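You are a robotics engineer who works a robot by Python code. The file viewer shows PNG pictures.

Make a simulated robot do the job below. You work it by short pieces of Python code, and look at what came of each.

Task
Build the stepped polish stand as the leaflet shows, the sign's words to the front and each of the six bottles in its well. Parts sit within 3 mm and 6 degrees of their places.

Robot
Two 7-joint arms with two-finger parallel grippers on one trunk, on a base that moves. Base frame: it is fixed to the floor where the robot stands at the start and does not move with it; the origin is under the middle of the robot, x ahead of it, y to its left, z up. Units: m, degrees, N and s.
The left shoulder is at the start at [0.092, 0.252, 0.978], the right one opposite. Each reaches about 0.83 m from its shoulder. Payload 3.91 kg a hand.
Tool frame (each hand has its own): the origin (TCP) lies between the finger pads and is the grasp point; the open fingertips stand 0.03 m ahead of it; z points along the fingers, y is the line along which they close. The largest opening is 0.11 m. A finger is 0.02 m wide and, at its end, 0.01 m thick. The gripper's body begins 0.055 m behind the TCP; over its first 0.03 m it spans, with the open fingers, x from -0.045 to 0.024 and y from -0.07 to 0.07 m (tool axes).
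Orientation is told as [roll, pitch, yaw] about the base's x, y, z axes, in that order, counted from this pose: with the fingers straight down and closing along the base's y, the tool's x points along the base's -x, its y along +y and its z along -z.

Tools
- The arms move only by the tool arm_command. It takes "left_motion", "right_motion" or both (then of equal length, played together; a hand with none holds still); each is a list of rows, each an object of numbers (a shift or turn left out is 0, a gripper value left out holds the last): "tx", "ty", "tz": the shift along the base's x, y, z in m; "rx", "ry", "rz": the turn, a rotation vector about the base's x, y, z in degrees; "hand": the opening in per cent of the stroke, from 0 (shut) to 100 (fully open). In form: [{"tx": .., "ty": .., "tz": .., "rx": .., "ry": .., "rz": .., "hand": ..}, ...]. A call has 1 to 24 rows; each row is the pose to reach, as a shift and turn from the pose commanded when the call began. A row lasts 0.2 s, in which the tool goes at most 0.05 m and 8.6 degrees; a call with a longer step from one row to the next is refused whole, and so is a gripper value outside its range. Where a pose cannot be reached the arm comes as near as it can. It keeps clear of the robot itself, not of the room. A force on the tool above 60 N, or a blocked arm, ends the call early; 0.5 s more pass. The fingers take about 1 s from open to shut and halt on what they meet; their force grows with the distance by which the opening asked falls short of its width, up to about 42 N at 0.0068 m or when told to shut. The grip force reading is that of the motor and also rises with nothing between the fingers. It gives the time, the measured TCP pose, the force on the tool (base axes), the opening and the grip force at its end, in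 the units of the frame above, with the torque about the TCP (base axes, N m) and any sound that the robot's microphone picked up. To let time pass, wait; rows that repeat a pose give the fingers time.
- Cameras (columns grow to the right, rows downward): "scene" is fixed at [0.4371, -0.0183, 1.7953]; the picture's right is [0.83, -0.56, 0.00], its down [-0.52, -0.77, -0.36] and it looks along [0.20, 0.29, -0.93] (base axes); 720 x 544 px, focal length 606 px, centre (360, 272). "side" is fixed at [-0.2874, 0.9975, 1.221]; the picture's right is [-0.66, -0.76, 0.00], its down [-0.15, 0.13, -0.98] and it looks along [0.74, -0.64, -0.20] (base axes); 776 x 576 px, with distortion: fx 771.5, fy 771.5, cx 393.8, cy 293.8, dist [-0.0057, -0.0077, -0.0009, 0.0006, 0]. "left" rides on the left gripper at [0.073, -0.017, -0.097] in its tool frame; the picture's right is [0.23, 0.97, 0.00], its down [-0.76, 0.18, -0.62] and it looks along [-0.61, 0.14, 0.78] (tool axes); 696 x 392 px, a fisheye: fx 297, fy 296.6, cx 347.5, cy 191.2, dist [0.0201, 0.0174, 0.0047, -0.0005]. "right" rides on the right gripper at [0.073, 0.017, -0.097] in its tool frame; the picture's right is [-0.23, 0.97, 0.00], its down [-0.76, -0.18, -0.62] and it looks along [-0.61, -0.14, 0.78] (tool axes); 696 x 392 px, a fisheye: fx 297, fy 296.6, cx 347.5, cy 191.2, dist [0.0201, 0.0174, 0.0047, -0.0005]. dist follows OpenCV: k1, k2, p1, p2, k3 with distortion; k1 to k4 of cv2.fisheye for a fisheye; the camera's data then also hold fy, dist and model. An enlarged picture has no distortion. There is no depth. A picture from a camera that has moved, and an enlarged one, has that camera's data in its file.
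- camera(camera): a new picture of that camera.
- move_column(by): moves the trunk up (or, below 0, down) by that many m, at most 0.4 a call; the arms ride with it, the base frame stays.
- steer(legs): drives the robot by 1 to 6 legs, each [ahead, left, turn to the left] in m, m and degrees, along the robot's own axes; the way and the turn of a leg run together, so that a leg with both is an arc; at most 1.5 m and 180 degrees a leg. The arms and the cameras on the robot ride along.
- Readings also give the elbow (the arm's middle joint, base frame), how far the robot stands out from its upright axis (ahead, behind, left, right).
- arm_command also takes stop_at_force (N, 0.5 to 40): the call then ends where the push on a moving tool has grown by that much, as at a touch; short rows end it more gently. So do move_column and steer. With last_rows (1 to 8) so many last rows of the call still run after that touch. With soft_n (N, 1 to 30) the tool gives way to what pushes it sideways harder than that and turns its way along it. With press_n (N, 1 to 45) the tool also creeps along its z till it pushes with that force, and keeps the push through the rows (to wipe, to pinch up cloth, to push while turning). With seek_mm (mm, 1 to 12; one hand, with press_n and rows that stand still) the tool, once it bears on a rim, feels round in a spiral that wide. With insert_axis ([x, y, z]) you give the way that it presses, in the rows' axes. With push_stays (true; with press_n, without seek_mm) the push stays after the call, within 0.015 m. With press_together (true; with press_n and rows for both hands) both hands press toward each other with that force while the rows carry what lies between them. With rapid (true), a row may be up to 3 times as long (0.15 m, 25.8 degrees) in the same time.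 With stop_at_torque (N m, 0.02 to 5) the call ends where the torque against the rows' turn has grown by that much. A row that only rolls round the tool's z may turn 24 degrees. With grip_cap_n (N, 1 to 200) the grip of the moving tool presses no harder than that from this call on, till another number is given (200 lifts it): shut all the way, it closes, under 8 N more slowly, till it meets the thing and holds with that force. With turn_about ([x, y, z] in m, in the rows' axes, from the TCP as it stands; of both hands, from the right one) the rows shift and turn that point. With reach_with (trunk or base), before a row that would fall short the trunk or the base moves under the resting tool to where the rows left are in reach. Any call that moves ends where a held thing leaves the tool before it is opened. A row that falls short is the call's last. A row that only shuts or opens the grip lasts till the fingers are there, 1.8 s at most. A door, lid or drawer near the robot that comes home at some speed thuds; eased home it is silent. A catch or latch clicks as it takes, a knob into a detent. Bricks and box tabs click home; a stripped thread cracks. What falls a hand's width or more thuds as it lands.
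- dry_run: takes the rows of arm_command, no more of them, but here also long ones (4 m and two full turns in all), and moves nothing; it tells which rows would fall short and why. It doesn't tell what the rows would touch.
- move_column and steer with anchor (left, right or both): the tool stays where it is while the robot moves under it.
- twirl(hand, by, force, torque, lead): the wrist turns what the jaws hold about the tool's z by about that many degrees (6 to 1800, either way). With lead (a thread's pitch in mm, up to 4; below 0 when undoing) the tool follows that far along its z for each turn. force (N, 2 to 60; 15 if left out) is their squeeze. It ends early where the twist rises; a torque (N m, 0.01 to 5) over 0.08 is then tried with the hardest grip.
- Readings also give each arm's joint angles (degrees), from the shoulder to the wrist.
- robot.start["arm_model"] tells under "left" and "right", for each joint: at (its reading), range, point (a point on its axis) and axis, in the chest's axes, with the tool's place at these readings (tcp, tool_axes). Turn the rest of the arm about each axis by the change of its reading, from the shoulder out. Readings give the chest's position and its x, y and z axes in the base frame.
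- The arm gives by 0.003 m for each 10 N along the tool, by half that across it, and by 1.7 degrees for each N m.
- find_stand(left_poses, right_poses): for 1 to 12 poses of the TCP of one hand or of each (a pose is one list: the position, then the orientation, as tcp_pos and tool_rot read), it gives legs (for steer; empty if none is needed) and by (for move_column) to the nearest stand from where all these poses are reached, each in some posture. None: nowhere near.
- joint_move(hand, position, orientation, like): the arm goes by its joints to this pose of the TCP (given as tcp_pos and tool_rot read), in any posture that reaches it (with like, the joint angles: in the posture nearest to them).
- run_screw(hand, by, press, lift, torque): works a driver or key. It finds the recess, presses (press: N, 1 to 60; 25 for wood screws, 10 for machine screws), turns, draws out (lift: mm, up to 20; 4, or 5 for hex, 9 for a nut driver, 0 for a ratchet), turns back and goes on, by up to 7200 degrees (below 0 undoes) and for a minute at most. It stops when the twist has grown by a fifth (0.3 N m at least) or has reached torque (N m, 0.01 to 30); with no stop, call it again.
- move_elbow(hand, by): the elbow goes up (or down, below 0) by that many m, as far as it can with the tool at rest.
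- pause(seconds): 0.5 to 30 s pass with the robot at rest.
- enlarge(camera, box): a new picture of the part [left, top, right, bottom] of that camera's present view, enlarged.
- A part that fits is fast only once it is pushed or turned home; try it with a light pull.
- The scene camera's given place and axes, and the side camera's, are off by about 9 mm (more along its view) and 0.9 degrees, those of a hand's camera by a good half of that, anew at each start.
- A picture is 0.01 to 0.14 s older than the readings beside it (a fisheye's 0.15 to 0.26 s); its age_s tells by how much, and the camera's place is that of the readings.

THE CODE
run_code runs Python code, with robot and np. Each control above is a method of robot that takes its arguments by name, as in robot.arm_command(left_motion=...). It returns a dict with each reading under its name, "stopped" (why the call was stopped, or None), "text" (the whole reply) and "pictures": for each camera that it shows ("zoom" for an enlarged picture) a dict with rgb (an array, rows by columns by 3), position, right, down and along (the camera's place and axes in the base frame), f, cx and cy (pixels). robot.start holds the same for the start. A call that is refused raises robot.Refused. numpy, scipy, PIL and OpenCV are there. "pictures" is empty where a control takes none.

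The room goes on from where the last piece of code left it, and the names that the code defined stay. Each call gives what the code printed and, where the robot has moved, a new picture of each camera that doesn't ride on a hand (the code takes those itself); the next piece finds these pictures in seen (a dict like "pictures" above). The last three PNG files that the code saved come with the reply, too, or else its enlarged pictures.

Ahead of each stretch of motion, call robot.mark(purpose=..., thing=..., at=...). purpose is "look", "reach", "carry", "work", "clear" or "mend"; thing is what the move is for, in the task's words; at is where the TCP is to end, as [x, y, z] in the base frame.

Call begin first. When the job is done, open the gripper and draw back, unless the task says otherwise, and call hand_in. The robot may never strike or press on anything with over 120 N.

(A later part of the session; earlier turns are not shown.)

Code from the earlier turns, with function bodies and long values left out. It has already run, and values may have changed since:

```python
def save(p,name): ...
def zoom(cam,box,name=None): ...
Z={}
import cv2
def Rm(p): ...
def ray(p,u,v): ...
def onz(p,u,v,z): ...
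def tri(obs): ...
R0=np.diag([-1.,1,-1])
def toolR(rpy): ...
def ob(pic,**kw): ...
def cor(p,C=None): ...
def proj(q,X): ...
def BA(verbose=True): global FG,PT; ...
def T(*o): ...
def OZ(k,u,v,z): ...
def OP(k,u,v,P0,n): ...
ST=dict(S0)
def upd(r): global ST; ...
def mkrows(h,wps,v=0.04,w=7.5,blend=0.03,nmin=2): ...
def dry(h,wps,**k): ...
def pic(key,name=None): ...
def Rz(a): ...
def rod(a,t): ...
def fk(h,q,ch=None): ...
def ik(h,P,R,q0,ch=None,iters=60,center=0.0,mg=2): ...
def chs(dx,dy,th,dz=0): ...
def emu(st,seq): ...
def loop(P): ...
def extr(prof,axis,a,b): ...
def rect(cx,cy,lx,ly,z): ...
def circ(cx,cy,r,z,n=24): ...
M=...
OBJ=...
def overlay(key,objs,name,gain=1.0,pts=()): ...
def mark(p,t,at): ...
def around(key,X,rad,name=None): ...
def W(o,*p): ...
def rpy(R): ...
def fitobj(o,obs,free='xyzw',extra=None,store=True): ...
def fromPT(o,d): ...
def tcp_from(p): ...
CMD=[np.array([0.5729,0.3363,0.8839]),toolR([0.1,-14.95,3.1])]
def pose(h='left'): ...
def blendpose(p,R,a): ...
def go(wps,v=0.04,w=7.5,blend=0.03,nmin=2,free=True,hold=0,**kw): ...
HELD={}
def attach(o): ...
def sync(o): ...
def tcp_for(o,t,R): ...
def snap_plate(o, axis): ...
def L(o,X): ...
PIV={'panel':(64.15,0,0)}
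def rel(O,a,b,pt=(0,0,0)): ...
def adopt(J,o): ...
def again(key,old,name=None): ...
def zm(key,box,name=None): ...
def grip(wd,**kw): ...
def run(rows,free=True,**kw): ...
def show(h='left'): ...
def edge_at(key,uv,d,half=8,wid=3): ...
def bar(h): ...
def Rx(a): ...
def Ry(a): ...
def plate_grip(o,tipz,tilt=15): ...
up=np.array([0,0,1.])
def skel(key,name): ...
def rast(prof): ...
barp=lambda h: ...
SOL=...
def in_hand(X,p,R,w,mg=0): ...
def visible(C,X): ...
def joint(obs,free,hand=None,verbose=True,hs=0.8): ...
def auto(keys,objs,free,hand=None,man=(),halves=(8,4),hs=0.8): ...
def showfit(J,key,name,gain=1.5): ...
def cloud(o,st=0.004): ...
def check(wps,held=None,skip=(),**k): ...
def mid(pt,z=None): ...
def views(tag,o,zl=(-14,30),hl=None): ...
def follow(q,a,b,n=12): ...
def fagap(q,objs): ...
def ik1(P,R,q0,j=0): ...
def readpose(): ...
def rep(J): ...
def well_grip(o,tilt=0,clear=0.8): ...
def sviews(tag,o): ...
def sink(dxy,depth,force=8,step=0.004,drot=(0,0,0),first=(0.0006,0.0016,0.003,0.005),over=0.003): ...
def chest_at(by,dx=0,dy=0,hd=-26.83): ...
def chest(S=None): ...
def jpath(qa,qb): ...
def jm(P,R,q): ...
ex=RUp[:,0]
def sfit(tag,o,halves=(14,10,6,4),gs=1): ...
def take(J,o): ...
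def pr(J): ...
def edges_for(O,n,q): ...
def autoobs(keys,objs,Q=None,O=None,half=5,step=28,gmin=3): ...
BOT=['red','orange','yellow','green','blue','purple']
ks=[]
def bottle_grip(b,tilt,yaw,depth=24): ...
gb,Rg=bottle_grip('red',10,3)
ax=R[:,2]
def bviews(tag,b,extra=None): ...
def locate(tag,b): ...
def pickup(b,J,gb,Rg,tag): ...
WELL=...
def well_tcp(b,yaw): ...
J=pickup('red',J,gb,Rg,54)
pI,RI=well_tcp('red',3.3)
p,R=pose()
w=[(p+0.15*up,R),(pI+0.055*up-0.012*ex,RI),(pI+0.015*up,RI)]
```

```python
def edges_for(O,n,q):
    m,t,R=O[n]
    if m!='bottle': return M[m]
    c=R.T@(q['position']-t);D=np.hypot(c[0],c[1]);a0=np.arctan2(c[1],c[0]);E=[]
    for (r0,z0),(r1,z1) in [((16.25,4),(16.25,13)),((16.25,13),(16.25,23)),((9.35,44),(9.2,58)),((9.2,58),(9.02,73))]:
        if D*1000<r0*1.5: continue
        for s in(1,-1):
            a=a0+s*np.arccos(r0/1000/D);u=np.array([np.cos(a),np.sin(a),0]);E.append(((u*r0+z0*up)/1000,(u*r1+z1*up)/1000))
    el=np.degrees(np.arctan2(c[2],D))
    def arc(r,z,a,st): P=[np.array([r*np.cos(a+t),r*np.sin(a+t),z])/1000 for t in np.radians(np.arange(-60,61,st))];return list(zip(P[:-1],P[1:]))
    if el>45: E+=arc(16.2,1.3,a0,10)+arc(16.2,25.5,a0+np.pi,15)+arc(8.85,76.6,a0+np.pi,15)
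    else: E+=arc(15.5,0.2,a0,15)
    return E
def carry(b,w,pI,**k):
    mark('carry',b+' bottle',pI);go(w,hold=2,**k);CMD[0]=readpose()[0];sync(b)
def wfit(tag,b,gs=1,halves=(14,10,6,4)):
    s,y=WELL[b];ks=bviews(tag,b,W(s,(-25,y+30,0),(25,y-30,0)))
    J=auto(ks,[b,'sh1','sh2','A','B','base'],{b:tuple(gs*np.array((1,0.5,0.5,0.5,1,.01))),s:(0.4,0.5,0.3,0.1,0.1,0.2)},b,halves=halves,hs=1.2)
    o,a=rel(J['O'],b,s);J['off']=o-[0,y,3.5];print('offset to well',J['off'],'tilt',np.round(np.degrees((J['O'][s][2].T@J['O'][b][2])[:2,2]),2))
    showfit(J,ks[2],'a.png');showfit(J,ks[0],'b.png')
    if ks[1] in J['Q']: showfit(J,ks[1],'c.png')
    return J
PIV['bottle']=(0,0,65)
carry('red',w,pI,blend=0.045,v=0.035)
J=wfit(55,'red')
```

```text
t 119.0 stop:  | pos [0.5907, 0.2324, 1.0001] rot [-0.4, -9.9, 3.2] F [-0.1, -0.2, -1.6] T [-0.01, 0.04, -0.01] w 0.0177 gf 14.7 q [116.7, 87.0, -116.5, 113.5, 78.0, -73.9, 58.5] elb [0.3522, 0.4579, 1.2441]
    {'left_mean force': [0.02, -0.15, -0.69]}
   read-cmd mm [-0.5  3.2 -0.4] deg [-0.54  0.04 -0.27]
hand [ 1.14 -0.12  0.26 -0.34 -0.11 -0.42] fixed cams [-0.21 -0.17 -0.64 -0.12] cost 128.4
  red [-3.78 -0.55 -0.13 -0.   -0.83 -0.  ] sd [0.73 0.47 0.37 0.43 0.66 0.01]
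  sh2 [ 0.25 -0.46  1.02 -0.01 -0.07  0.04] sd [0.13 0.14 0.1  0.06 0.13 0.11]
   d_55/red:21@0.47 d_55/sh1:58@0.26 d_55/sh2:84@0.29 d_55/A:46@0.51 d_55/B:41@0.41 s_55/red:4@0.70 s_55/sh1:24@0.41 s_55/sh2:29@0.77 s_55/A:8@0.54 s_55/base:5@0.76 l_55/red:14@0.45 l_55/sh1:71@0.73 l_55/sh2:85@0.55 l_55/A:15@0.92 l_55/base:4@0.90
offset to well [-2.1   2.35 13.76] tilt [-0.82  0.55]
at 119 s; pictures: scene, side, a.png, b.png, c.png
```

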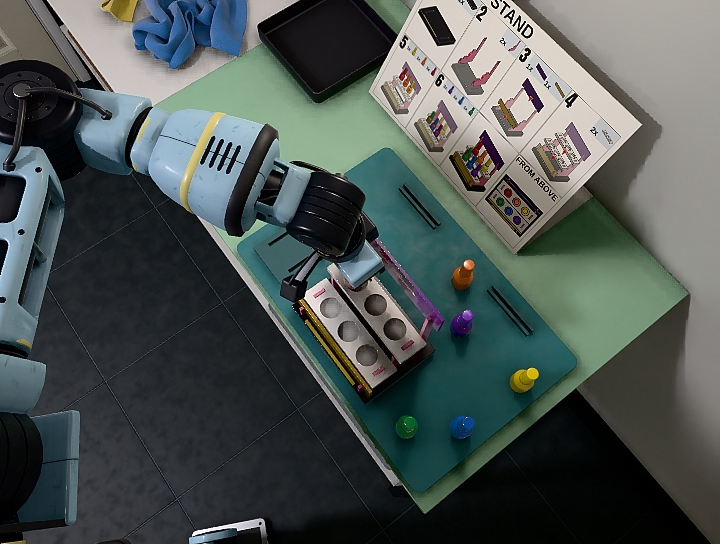

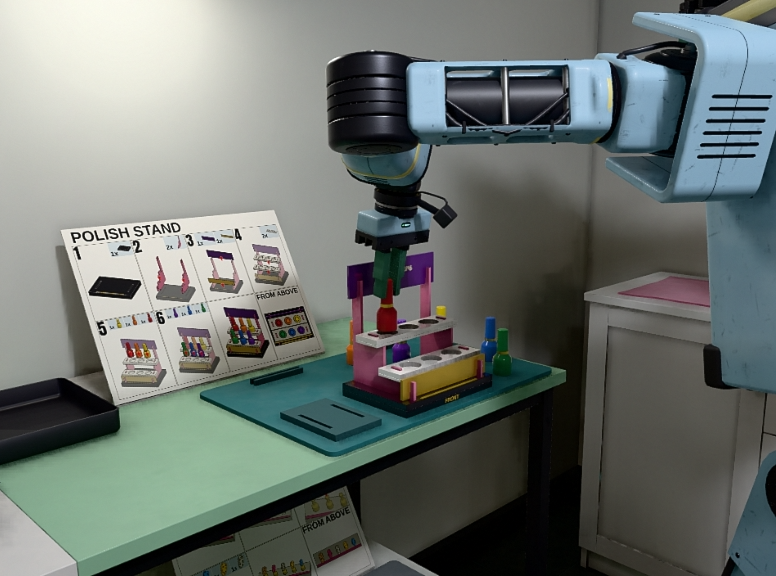

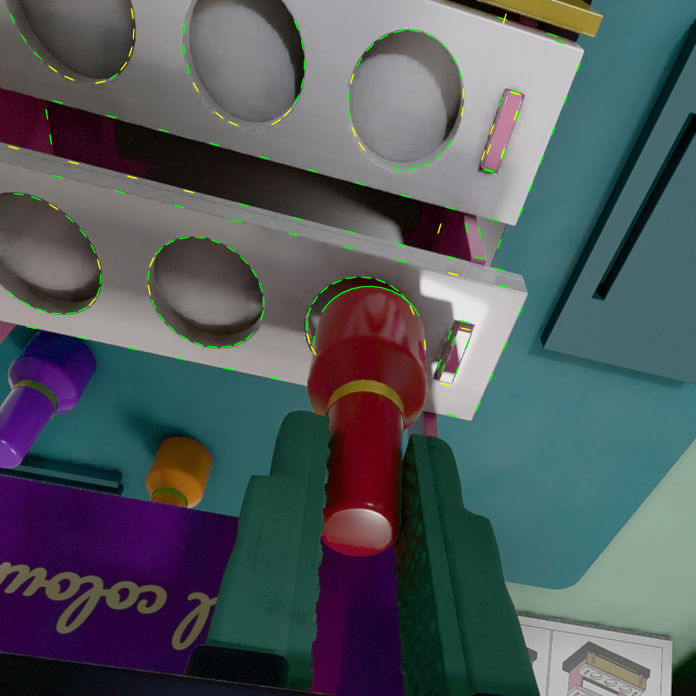

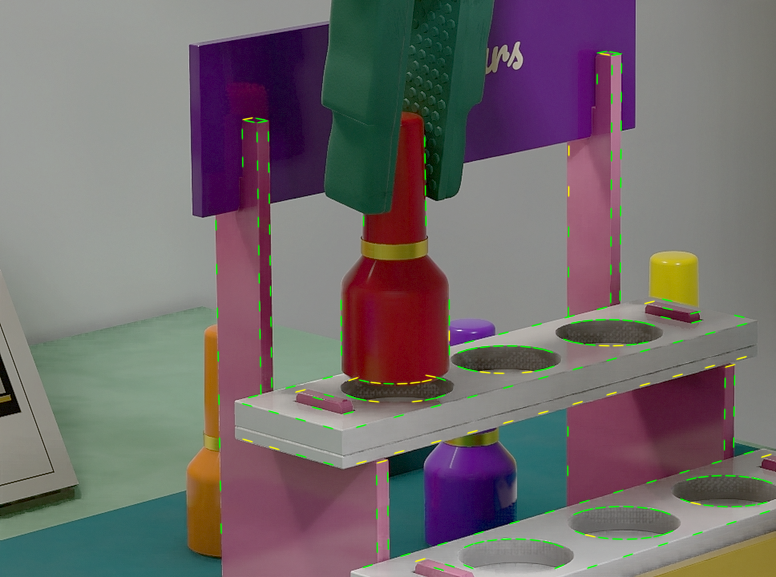

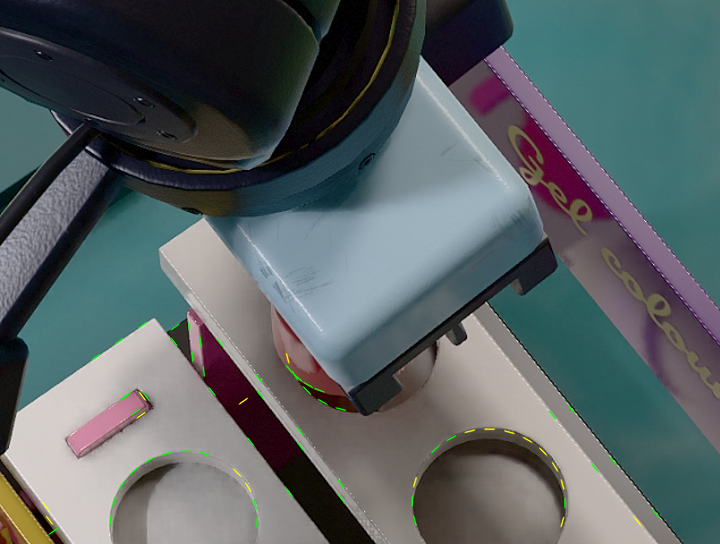

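```python
def approach(J,b,tag,zleft=9.0,g=0.85):
    s,y=WELL[b];adopt(J,b);OBJ[s]=J['O'][s];o=J['off'];d=Rz(3.35)@[-o[0]*g/1000,-o[1]*g/1000,0];dz=-(o[2]-zleft)/1000
    rw=dict(tx=d[0],ty=d[1],tz=dz);run([dict(tx=d[0]*.7,ty=d[1]*.7,tz=dz*.4),dict(tx=d[0],ty=d[1],tz=dz*.8),rw,rw,rw]);sync(b)
    return wfit(tag,b,gs=0.5)
J=approach(J,'red',56)
```

```text
in hand [ 0.0118 -0.0001  0.0824] [0.66 9.08 3.09]
t 120.1 stop:  | pos [0.5948, 0.229, 0.9936] rot [-0.5, -9.9, 3.2] F [0.4, -0.2, 1.1] T [-0.02, 0.0, 0.0] w 0.0177 gf 14.7 q [115.9, 85.9, -116.8, 112.6, 77.9, -72.8, 59.0] elb [0.3617, 0.4535, 1.2432]
    {'left_mean force': [0.32, -0.07, -0.24]}
   read-cmd mm [ 0.8 -1.6 -1.2] deg [-0.09  0.04  0.2 ]
hand [ 1.62 -0.97 -0.86 -0.21  0.17 -0.2 ] fixed cams [-0.25 -0.18 -0.5  -0.03] cost 130.2
  red [-0.42  0.04 -0.24  0.61  1.8  -0.  ] sd [0.52 0.24 0.32 0.33 0.49 0.01]
  sh2 [ 0.08 -0.02 -0.03  0.   -0.04  0.  ] sd [0.12 0.13 0.1  0.06 0.1  0.11]
   d_56/red:19@1.05 d_56/sh1:54@0.27 d_56/sh2:83@0.32 d_56/A:45@0.65 d_56/B:40@0.31 s_56/red:6@0.22 s_56/sh1:26@0.56 s_56/sh2:30@0.80 s_56/A:6@0.56 s_56/base:4@0.73 l_56/red:15@0.46 l_56/sh1:69@0.62 l_56/sh2:88@0.53 l_56/A:15@0.78 l_56/base:5@1.00
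offset to well [-1.33 -0.62  7.56] tilt [1.18 0.06]
at 120 s; pictures: scene, side, a.png, b.png, c.png
```

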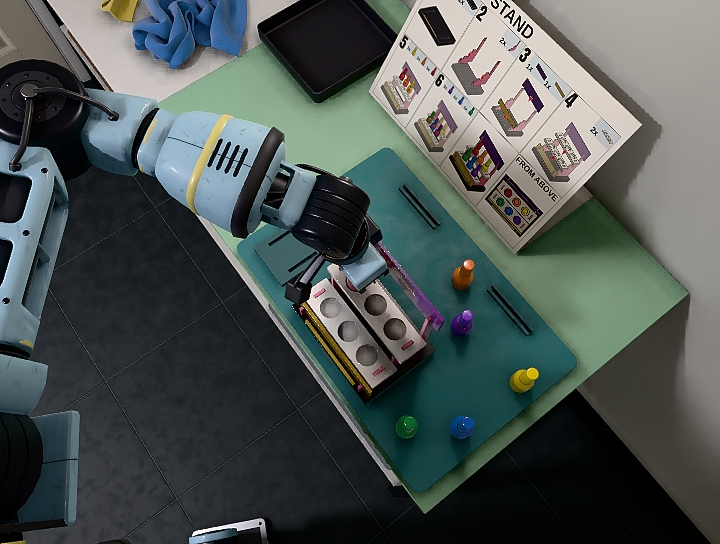

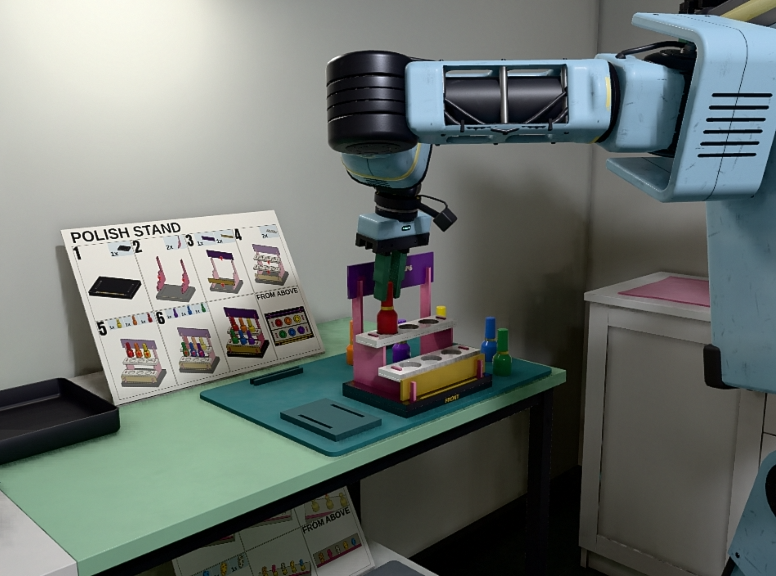

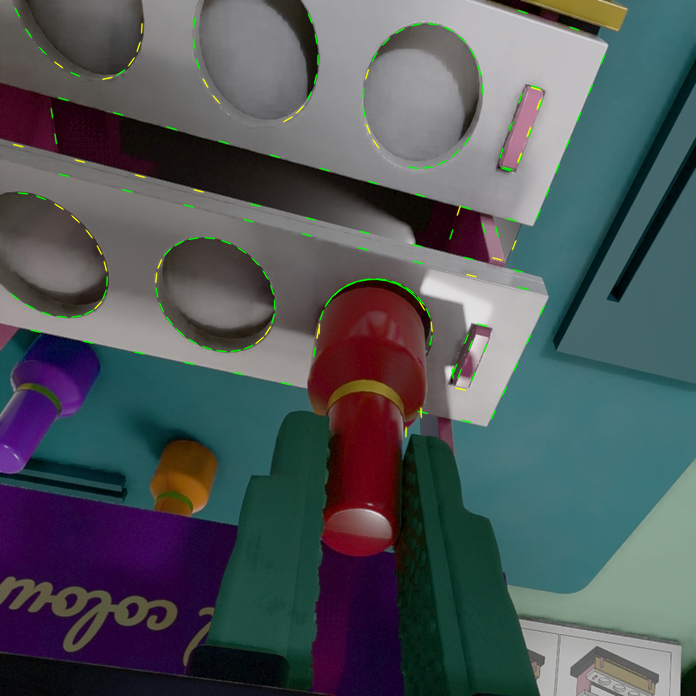

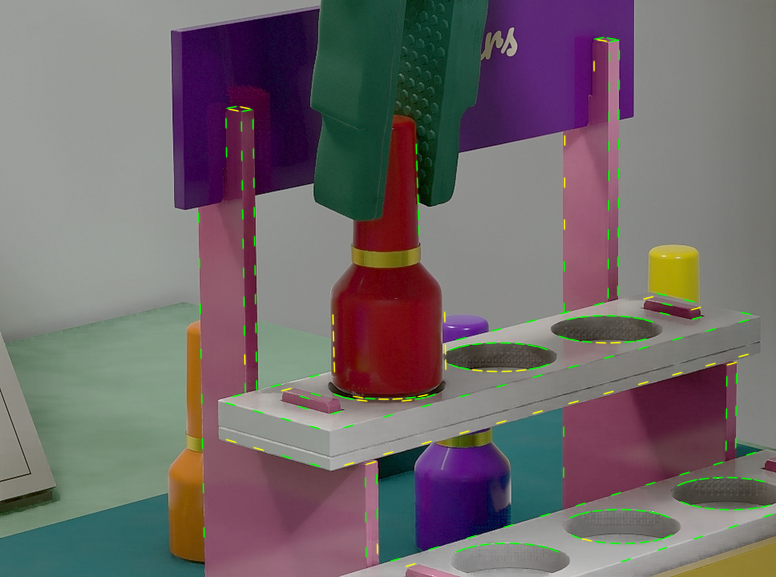

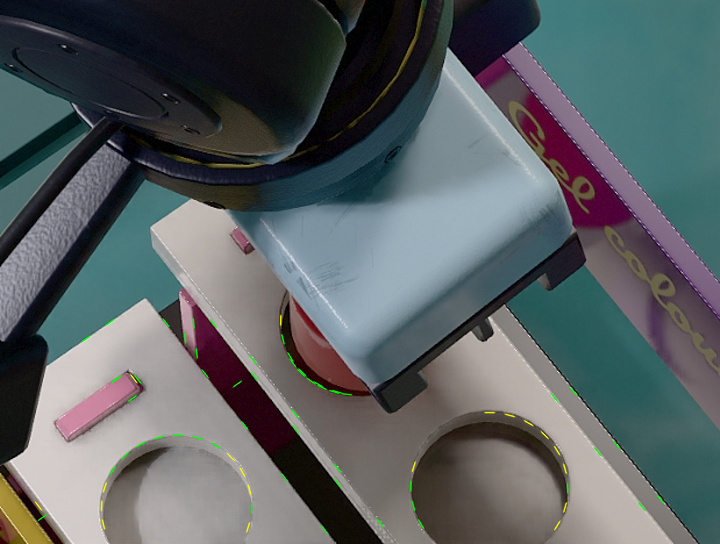

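```python
CMD[0],CMD[1]=J['p'],J['R']
sink((-0.7,0.6),0.0078,force=3,step=0.003,first=(0.0004,0.0014,0.003,0.005),over=0.0025)
again('d_57','d_56');overlay('d_57',[],'a.png',1.5);again('l_57','l_56');overlay('l_57',[],'b.png',1.5)
```

```text
t 121.9 stop: stopped in row 7 (left hand): the force on the tool changed by as much as was asked; the c | pos [0.5933, 0.2299, 0.9864] rot [-0.4, -9.9, 3.3] F [0.3, -0.2, 0.5] T [0.04, 0.01, -0.01] w 0.0177 gf 14.3 q [114.8, 85.8, -117.1, 112.4, 77.3, -71.6, 59.1] elb [0.3589, 0.4514, 1.2424]
   read-cmd mm [-1.6 -0.1  2.9] deg [ 0.21 -0.13  0.51]
sank 7.4 of 7.8
at 122 s; pictures: scene, side, a.png, b.png
```

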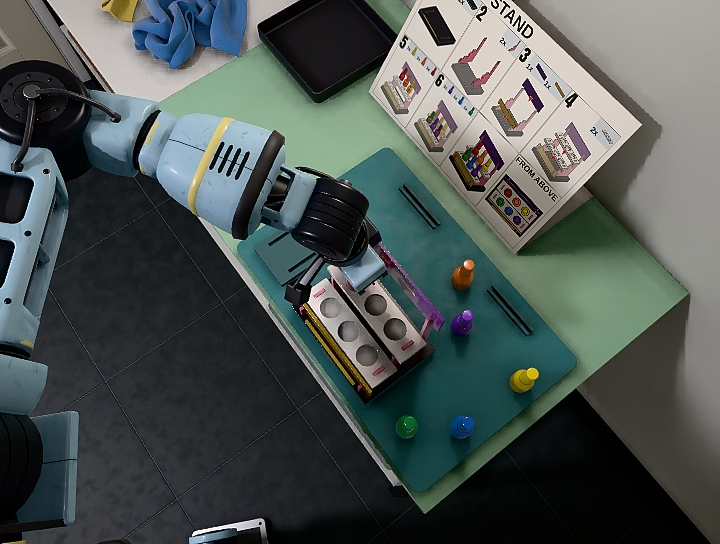

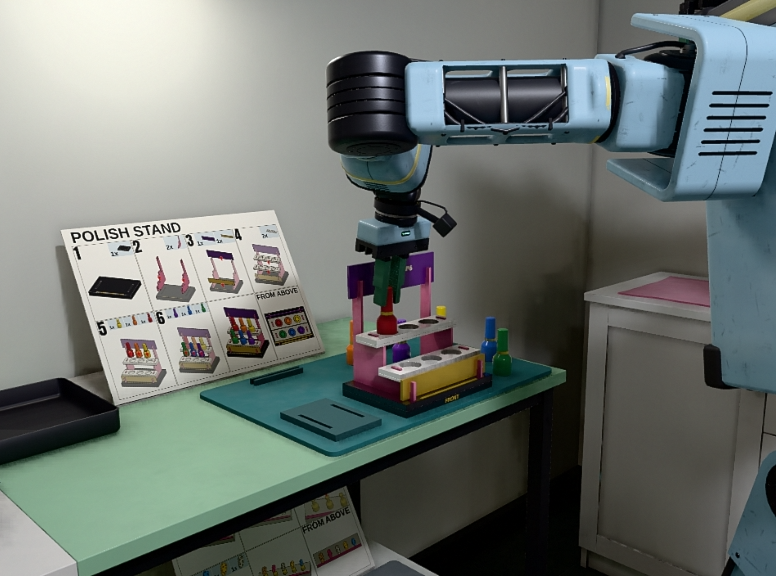

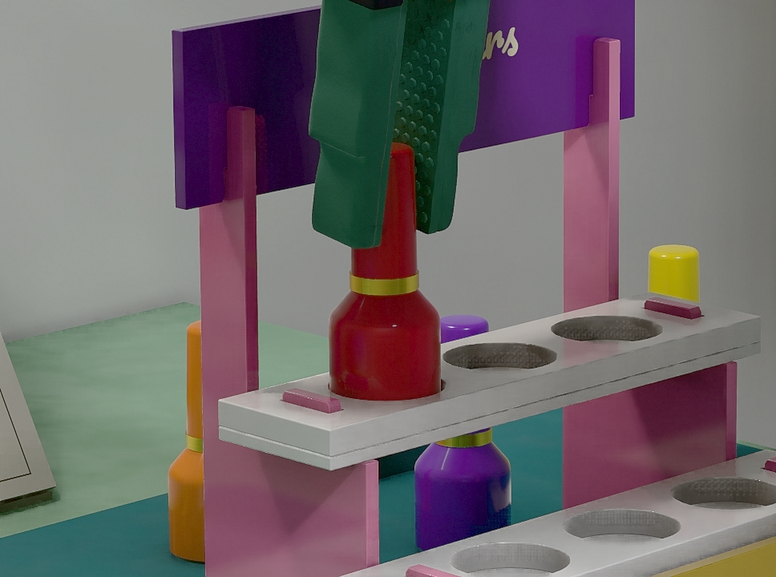

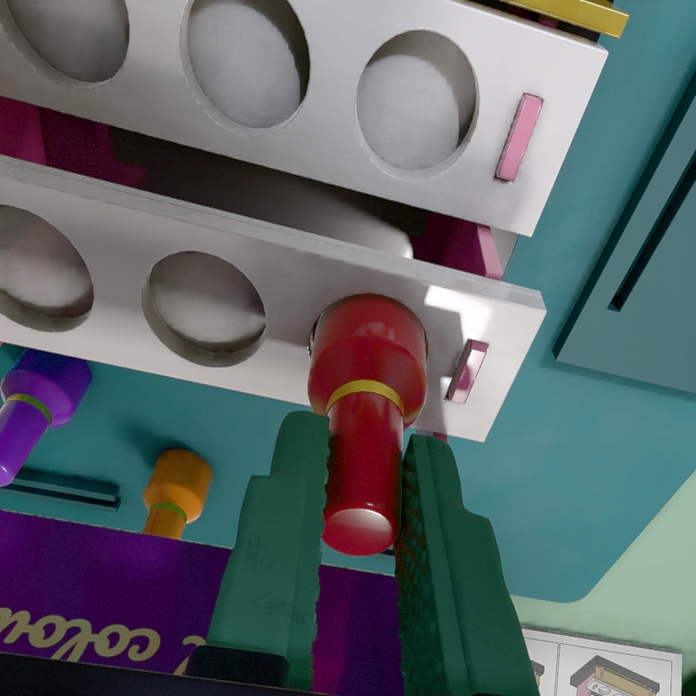

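```python
def release(b):
    p,R=pose();mark('clear',b+' bottle',p+0.05*up);grip(0.034);s,y=WELL[b];OBJ[b]=('bottle',W(s,(0,y,3.0))[0],np.eye(3));CMD[0]=0.5*(CMD[0]+readpose()[0])
release('red')
gb,Rg=bottle_grip('orange',10,45);p,R=pose()
w=[(p+0.1*up,R,0.036),(gb+0.2*up,Rg,0.04),(gb+0.035*up,Rg,0.04)]
check(w+[(gb,Rg)],blend=0.05);dry('left',w+[(gb,Rg)])
```

```text
t 122.5 stop:  | pos [0.5934, 0.2297, 0.9864] rot [-0.4, -9.9, 3.2] F [0.5, -0.3, 0.1] T [0.01, -0.02, -0.01] w 0.0336 gf 0.0 q [114.8, 85.8, -117.1, 112.4, 77.3, -71.6, 59.2] elb [0.3589, 0.4514, 1.2424]
    {'left_mean force': [0.15, -0.2, 0.14]}
15 rows; hand gap {'A': (15, 0), 'sign': (15, 2), 'red': (10, 0), 'orange': (15, 12)} | forearm gap {'sign': (43, 14)} | held gap {} | q end [  94.   46. -112.   53.   92.  -63.   82.] 0 elb [0.4855 0.2628 1.202 ]
every row is in reach
at 123 s; pictures: scene, side
```

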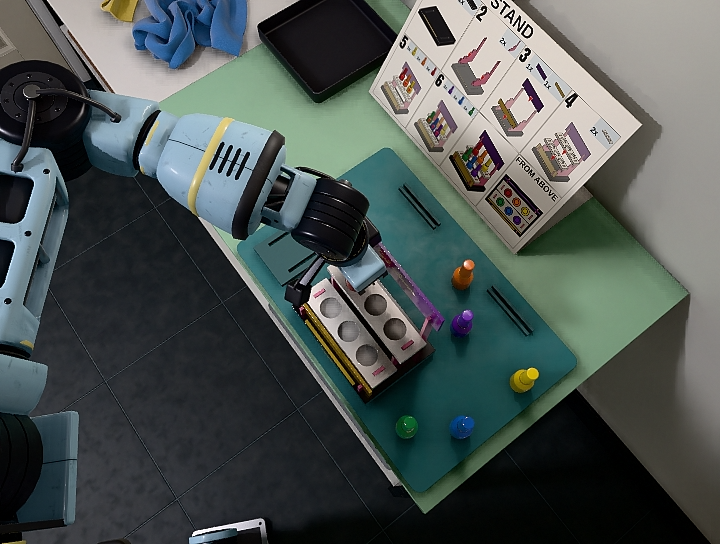

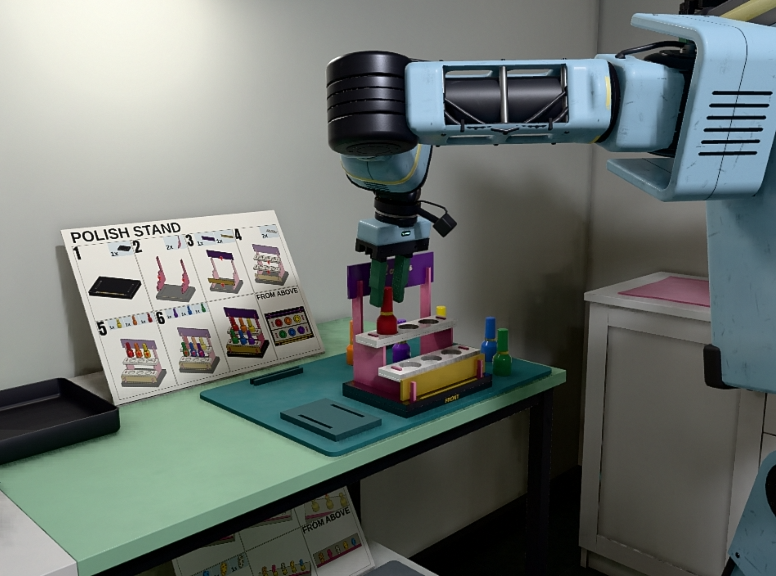

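```python
w=[(p+0.115*up-0.008*ex,R,0.036),(gb+0.21*up,Rg,0.04),(gb+0.035*up,Rg,0.04)]
mark('reach','orange bottle',gb)
go(w,blend=0.045,hold=2)
J=locate(58,'orange');showfit(J,'l_58','a.png');check([(gb,Rg)])
```

```text
t 126.0 stop:  | pos [0.7606, 0.1618, 0.9253] rot [-0.1, -10.1, 45.3] F [0.1, 0.0, 0.0] T [-0.03, -0.01, 0.0] w 0.0399 gf 0.0 q [96.9, 48.3, -109.9, 57.5, 89.8, -67.6, 83.8] elb [0.4817, 0.279, 1.2165]
    {'left_mean force': [-0.21, -0.31, -0.36]}
   read-cmd mm [-0.8  1.7 -1.3] deg [-0.01 -0.11  0.26]
hand [-0.96  1.41  0.01  0.08 -0.05  0.01] fixed cams [-0.37  0.02 -0.35  0.  ] cost 16.0
  orange [-0.45 -0.33 -0.   -0.    0.    0.  ] sd [0.35 0.31 0.05 0.01 0.01 0.01]
   d_58/red:16@0.48 d_58/orange:12@0.12 d_58/purple:7@1.23 d_58/base:3@0.26 s_58/orange:14@0.09 l_58/orange:26@0.23 l_58/purple:2@0.46
hand-readings [-0.7  0.8  0.5]
3 rows; hand gap {'orange': (15, 0)} | forearm gap {'sign': (42, 2)} | held gap {} | q end [  93.   46. -110.   53.   90.  -64.   82.] 0 elb [0.4847 0.2641 1.1989]
at 126 s; pictures: scene, side, a.png
```

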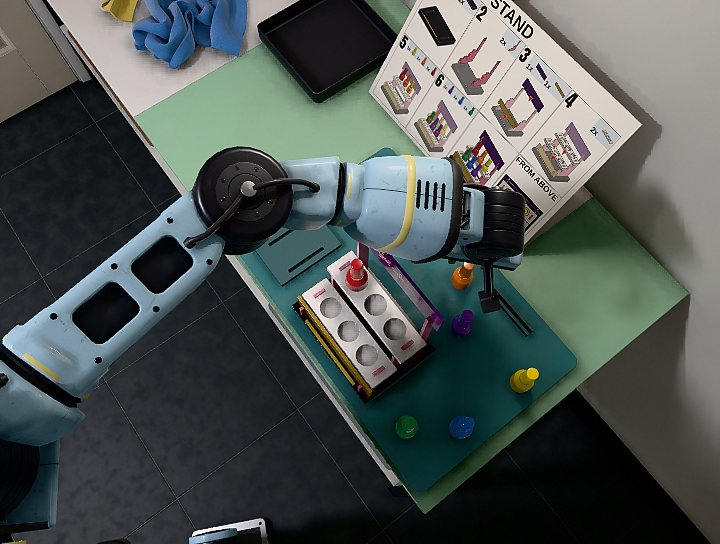

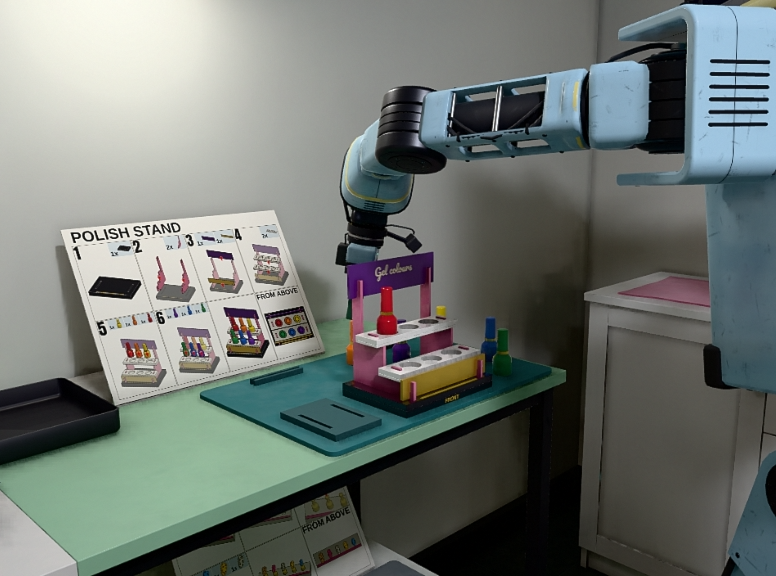

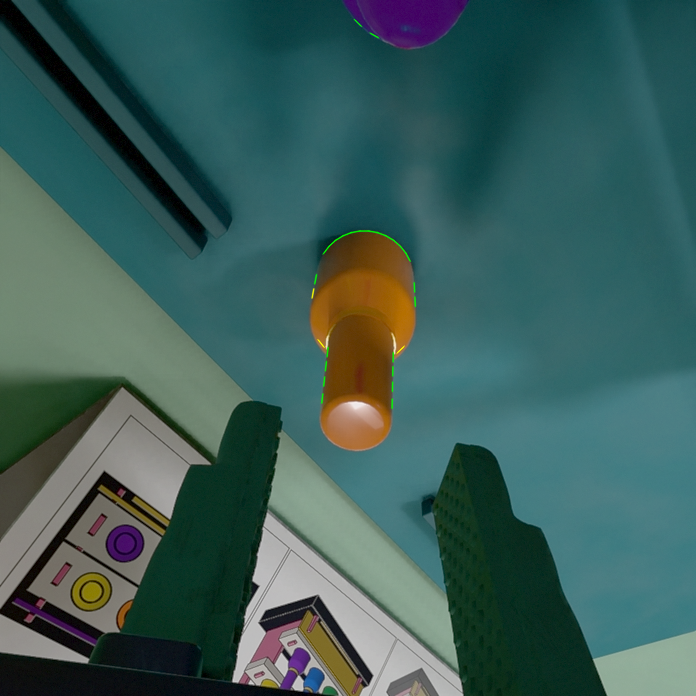

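```python
def pickup(b,J,gb,Rg,tag):
    blendpose(J['p'],J['R'],0.2)
    go([(gb,Rg,0.03)],v=0.02,hold=1)
    grip(0,grip_cap_n=16)
    assert 0.014<ST['left_gripper_width']<0.021
    CMD[0]=0.5*(CMD[0]+readpose()[0]);ks=bviews(tag,b)
    J=auto(ks,BOT+['base'],{b:(1,1,0.05,0.4,0.3,.01)},halves=(14,8,4),hs=1.0);adopt(J,b);return J
J=pickup('orange',J,gb,Rg,59);showfit(J,'l_59','a.png')
pI,RI=well_tcp('orange',3.3);print(pI,rpy(RI@R0));p,R=pose()
w=[(p+0.27*up,R),(pI+0.175*up-0.018*ex,RI),(pI+0.06*up-0.012*ex,RI),(pI+0.016*up,RI)]
check(w,held='orange',blend=0.05,v=0.04);dry('left',w+[(pI,RI)])
```

```text
t 127.2 stop:  | pos [0.7638, 0.16, 0.8943] rot [-0.1, -10.0, 45.3] F [0.9, -0.3, 0.3] T [-0.01, 0.03, 0.0] w 0.0318 gf 0.1 q [92.4, 45.3, -108.8, 51.9, 90.3, -64.8, 81.9] elb [0.483, 0.2616, 1.1957]
   read-cmd mm [ 2.3 -0.1  2.1] deg [-0.05  0.    0.23]
t 128.4 stop:  | pos [0.7636, 0.1602, 0.894] rot [-0.1, -10.0, 45.3] F [0.0, -0.4, -0.4] T [0.01, 0.0, 0.03] w 0.0174 gf 15.2 q [92.4, 45.4, -108.8, 52.0, 90.3, -64.8, 81.9] elb [0.483, 0.2616, 1.1957]
    {'left_mean force': [-0.29, 0.18, -0.04]}
hand [ 0.47  0.9   0.73  0.06 -0.04 -0.  ] fixed cams [-0.39 -0.04 -0.   -0.  ] cost 11.4
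  orange [-0.21 -0.58 -0.   -0.07  0.03  0.  ] sd [0.62 0.54 0.05 0.37 0.29 0.01]
   d_59/red:16@0.45 d_59/orange:7@0.14 d_59/purple:8@1.36 d_59/base:3@0.11 l_59/orange:16@0.15
in hand [0.0144 0.0003 0.0837] [ 7.23  7.12 45.52]
[0.5987 0.1815 0.9879] [  0.0264 -10.1297   3.3   ]
18 rows; hand gap {'red': (20, 16), 'sign': (20, 17)} | forearm gap {} | held gap {'red': (15, 17), 'sh2': (9, 17)} | q end [ 114.   79. -114.  113.   78.  -74.   66.] 0 elb [0.391  0.4263 1.2539]
every row is in reach
at 128 s; pictures: scene, side, a.png
```

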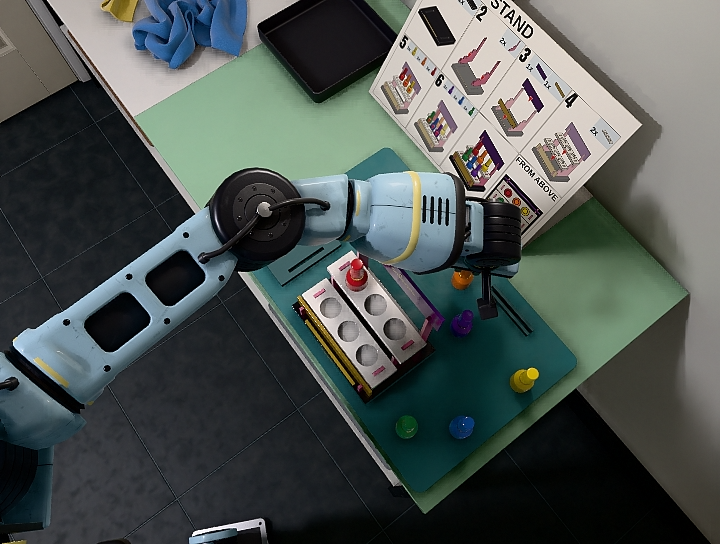

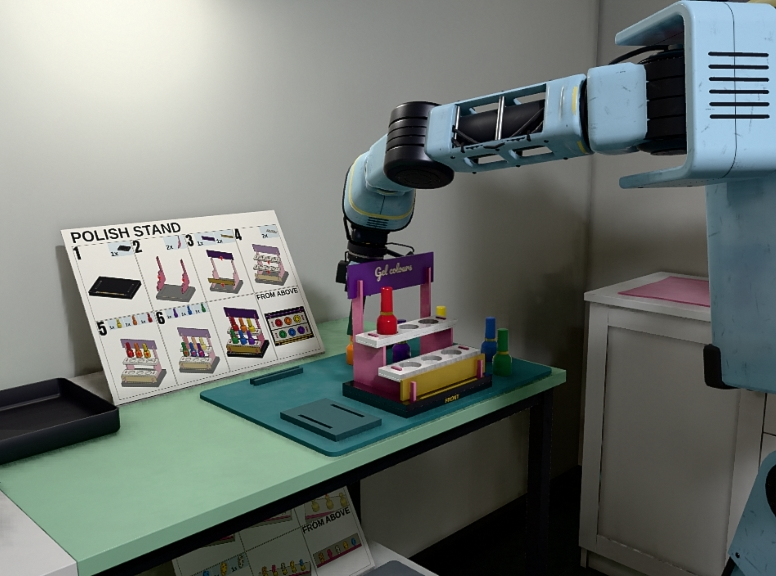

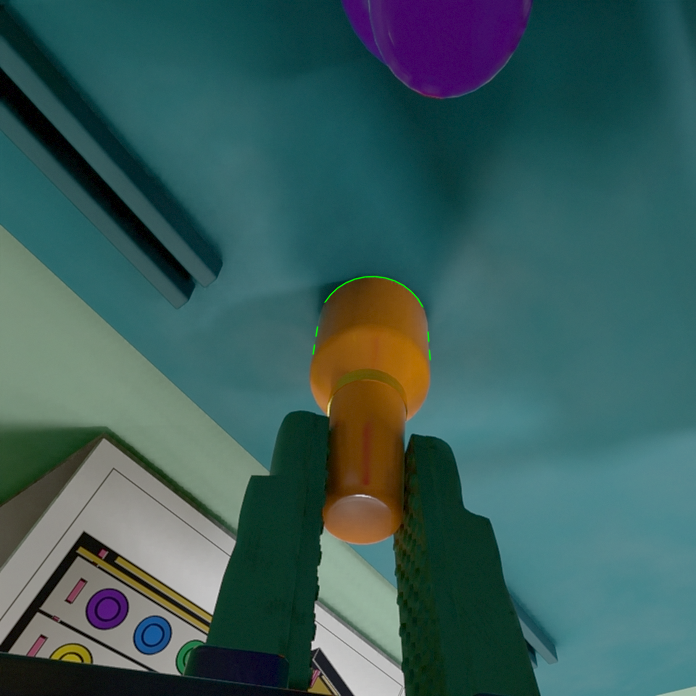

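```python
_ef=edges_for;ARCS=[True]
def edges_for(O,n,q):
    E=_ef(O,n,q)
    return E if (ARCS[0] or O[n][0]!='bottle') else [(a,b) for a,b in E if abs(a[2]-b[2])>1e-4]
def wfit(tag,b,gs=1,halves=(14,10,6,4)):
    s,y=WELL[b];ks=bviews(tag,b,W(s,(-25,y+30,0),(25,y-30,0)));ARCS[0]=False
    J=auto(ks,[b,'sh1','sh2','A','B','base'],{b:tuple(gs*np.array((0.3,0.3,0.2,0.2,0.3,.01))),'sh1':(0.3,0.3,0.3,0.1,0.1,0.2),'sh2':(0.3,0.4,0.3,0.1,0.1,0.2)},b,halves=halves,hs=1.2);ARCS[0]=True
    o,a=rel(J['O'],b,s);J['off']=o-[0,y,3.5];print('offset to well',J['off'],'tilt',np.round(np.degrees((J['O'][s][2].T@J['O'][b][2])[:2,2]),2))
    showfit(J,ks[2],'a.png');showfit(J,ks[0],'b.png')
    if ks[1] in J['Q']: showfit(J,ks[1],'c.png')
    return J
w[-1]=(pI+0.014*up,RI)
carry('orange',w,pI,blend=0.05,v=0.038)
J=wfit(60,'orange')
```

```text
t 132.7 stop:  | pos [0.5962, 0.1801, 1.0015] rot [0.1, -10.1, 3.8] F [0.1, 0.4, 0.0] T [0.01, 0.01, -0.02] w 0.0174 gf 15.2 q [114.6, 78.6, -115.2, 113.2, 78.1, -73.9, 67.3] elb [0.3938, 0.4254, 1.2543]
    {'left_mean force': [0.51, -0.01, -0.84]}
   read-cmd mm [-2.9 -2.5 -0.3] deg [0.05 0.03 0.44]
hand [ 1.11  0.16 -0.76  0.09  0.03  0.  ] fixed cams [-0.18 -0.15 -0.17 -0.1 ] cost 109.1
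  orange [-0.01 -0.29  0.    0.19  0.01  0.  ] sd [0.25 0.24 0.2  0.27 0.26 0.01]
  sh1 [-0.   -0.05  0.02  0.03 -0.02  0.09] sd [0.13 0.12 0.14 0.08 0.1  0.12]
  sh2 [-0.05 -0.01  0.06 -0.02 -0.02 -0.16] sd [0.11 0.11 0.13 0.06 0.1  0.1 ]
   d_60/orange:15@0.54 d_60/sh1:44@0.18 d_60/sh2:76@0.36 d_60/A:42@0.54 d_60/B:40@0.51 s_60/sh1:13@0.69 s_60/sh2:18@0.80 s_60/B:7@0.14 s_60/base:2@0.17 l_60/orange:4@0.80 l_60/sh1:87@0.59 l_60/sh2:93@0.39 l_60/A:28@0.34 l_60/B:37@0.54 l_60/base:4@0.67
offset to well [-1.91 -2.1  12.87] tilt [ 0.01 -0.28]
at 133 s; pictures: scene, side, a.png, b.png, c.png
```

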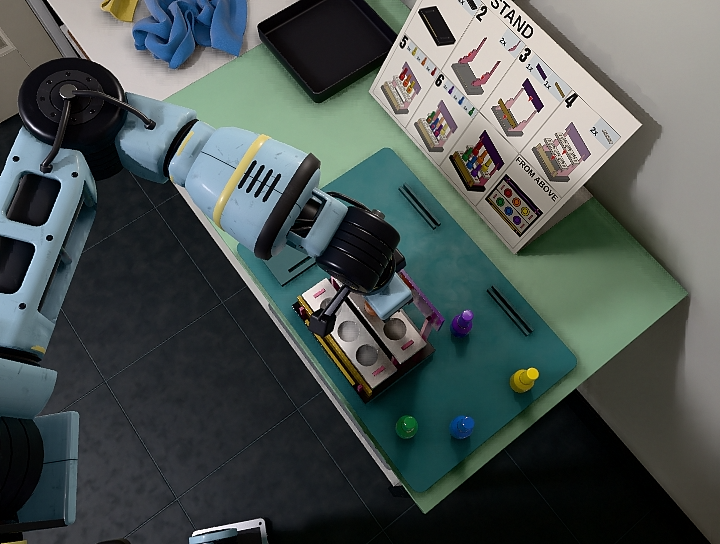

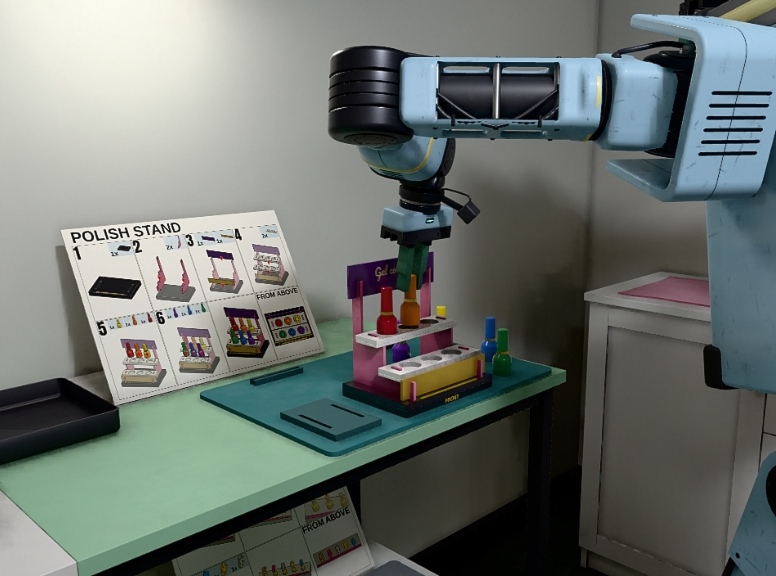

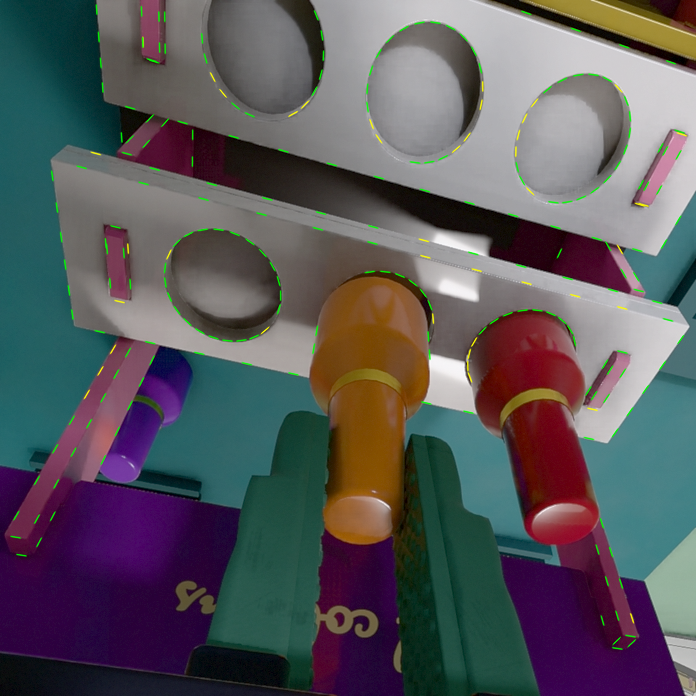

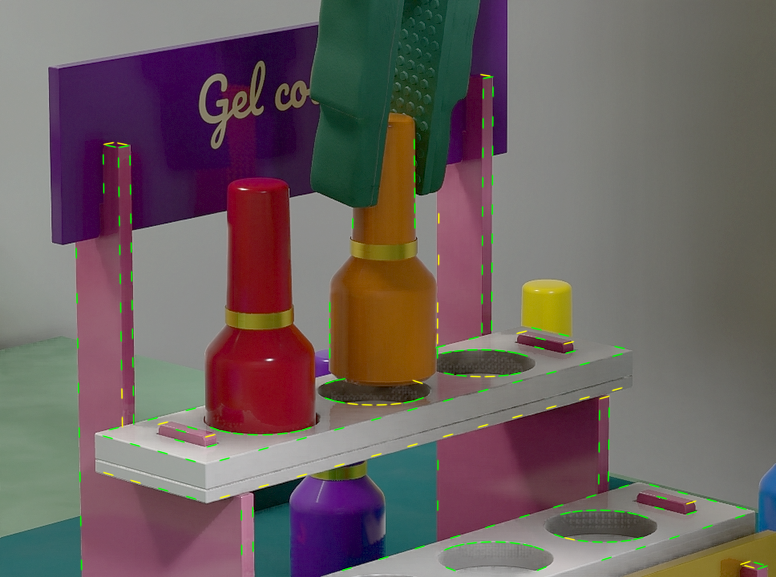

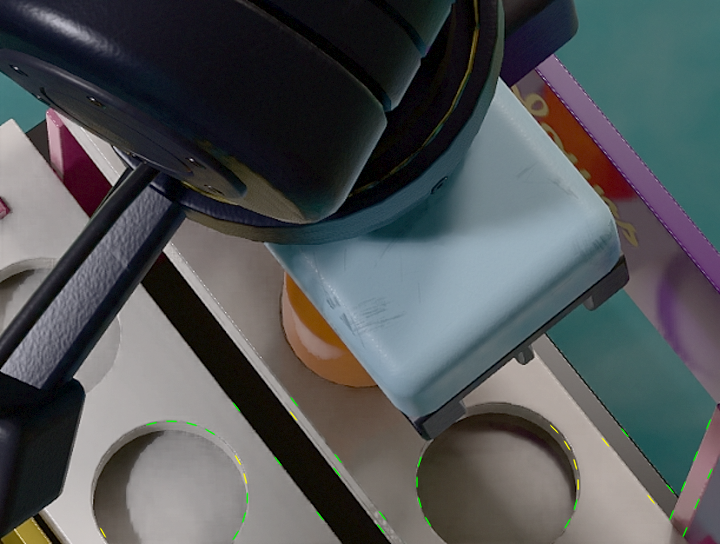

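```python
J=approach(J,'orange',61,zleft=9.0,g=0.75)
```

```text
in hand [0.0145 0.0003 0.0836] [ 7.04  7.13 45.52]
t 133.8 stop:  | pos [0.5981, 0.1819, 0.9979] rot [0.1, -10.1, 3.8] F [0.2, 1.0, -0.7] T [0.01, 0.01, -0.04] w 0.0174 gf 15.0 q [114.2, 78.6, -115.3, 112.5, 78.0, -73.2, 66.7] elb [0.3944, 0.4255, 1.2509]
    {'left_mean force': [-0.05, 0.48, -0.28]}
   read-cmd mm [0.6 1.  1. ] deg [-0.03 -0.01  0.34]
hand [ 0.75  0.75 -0.03 -0.03 -0.03 -0.04] fixed cams [-0.2  -0.05 -0.14 -0.03] cost 114.2
  orange [ 0.06 -0.05  0.    0.02 -0.03  0.  ] sd [0.16 0.13 0.1  0.1  0.15 0.01]
  sh1 [-0.04 -0.09  0.09  0.02 -0.03  0.2 ] sd [0.12 0.13 0.15 0.08 0.1  0.12]
  sh2 [-0.04 -0.02  0.09 -0.   -0.01  0.02] sd [0.11 0.1  0.14 0.05 0.09 0.09]
   d_61/orange:14@0.44 d_61/sh1:45@0.21 d_61/sh2:74@0.41 d_61/A:44@0.54 d_61/B:44@0.54 s_61/sh1:9@0.53 s_61/sh2:20@0.56 s_61/B:6@0.11 s_61/base:2@0.08 l_61/orange:5@1.22 l_61/sh1:84@0.57 l_61/sh2:99@0.37 l_61/A:29@0.39 l_61/B:34@0.50 l_61/base:4@0.60
offset to well [0.61 0.38 9.19] tilt [-0.05 -0.24]
at 134 s; pictures: scene, side, a.png, b.png, c.png
```

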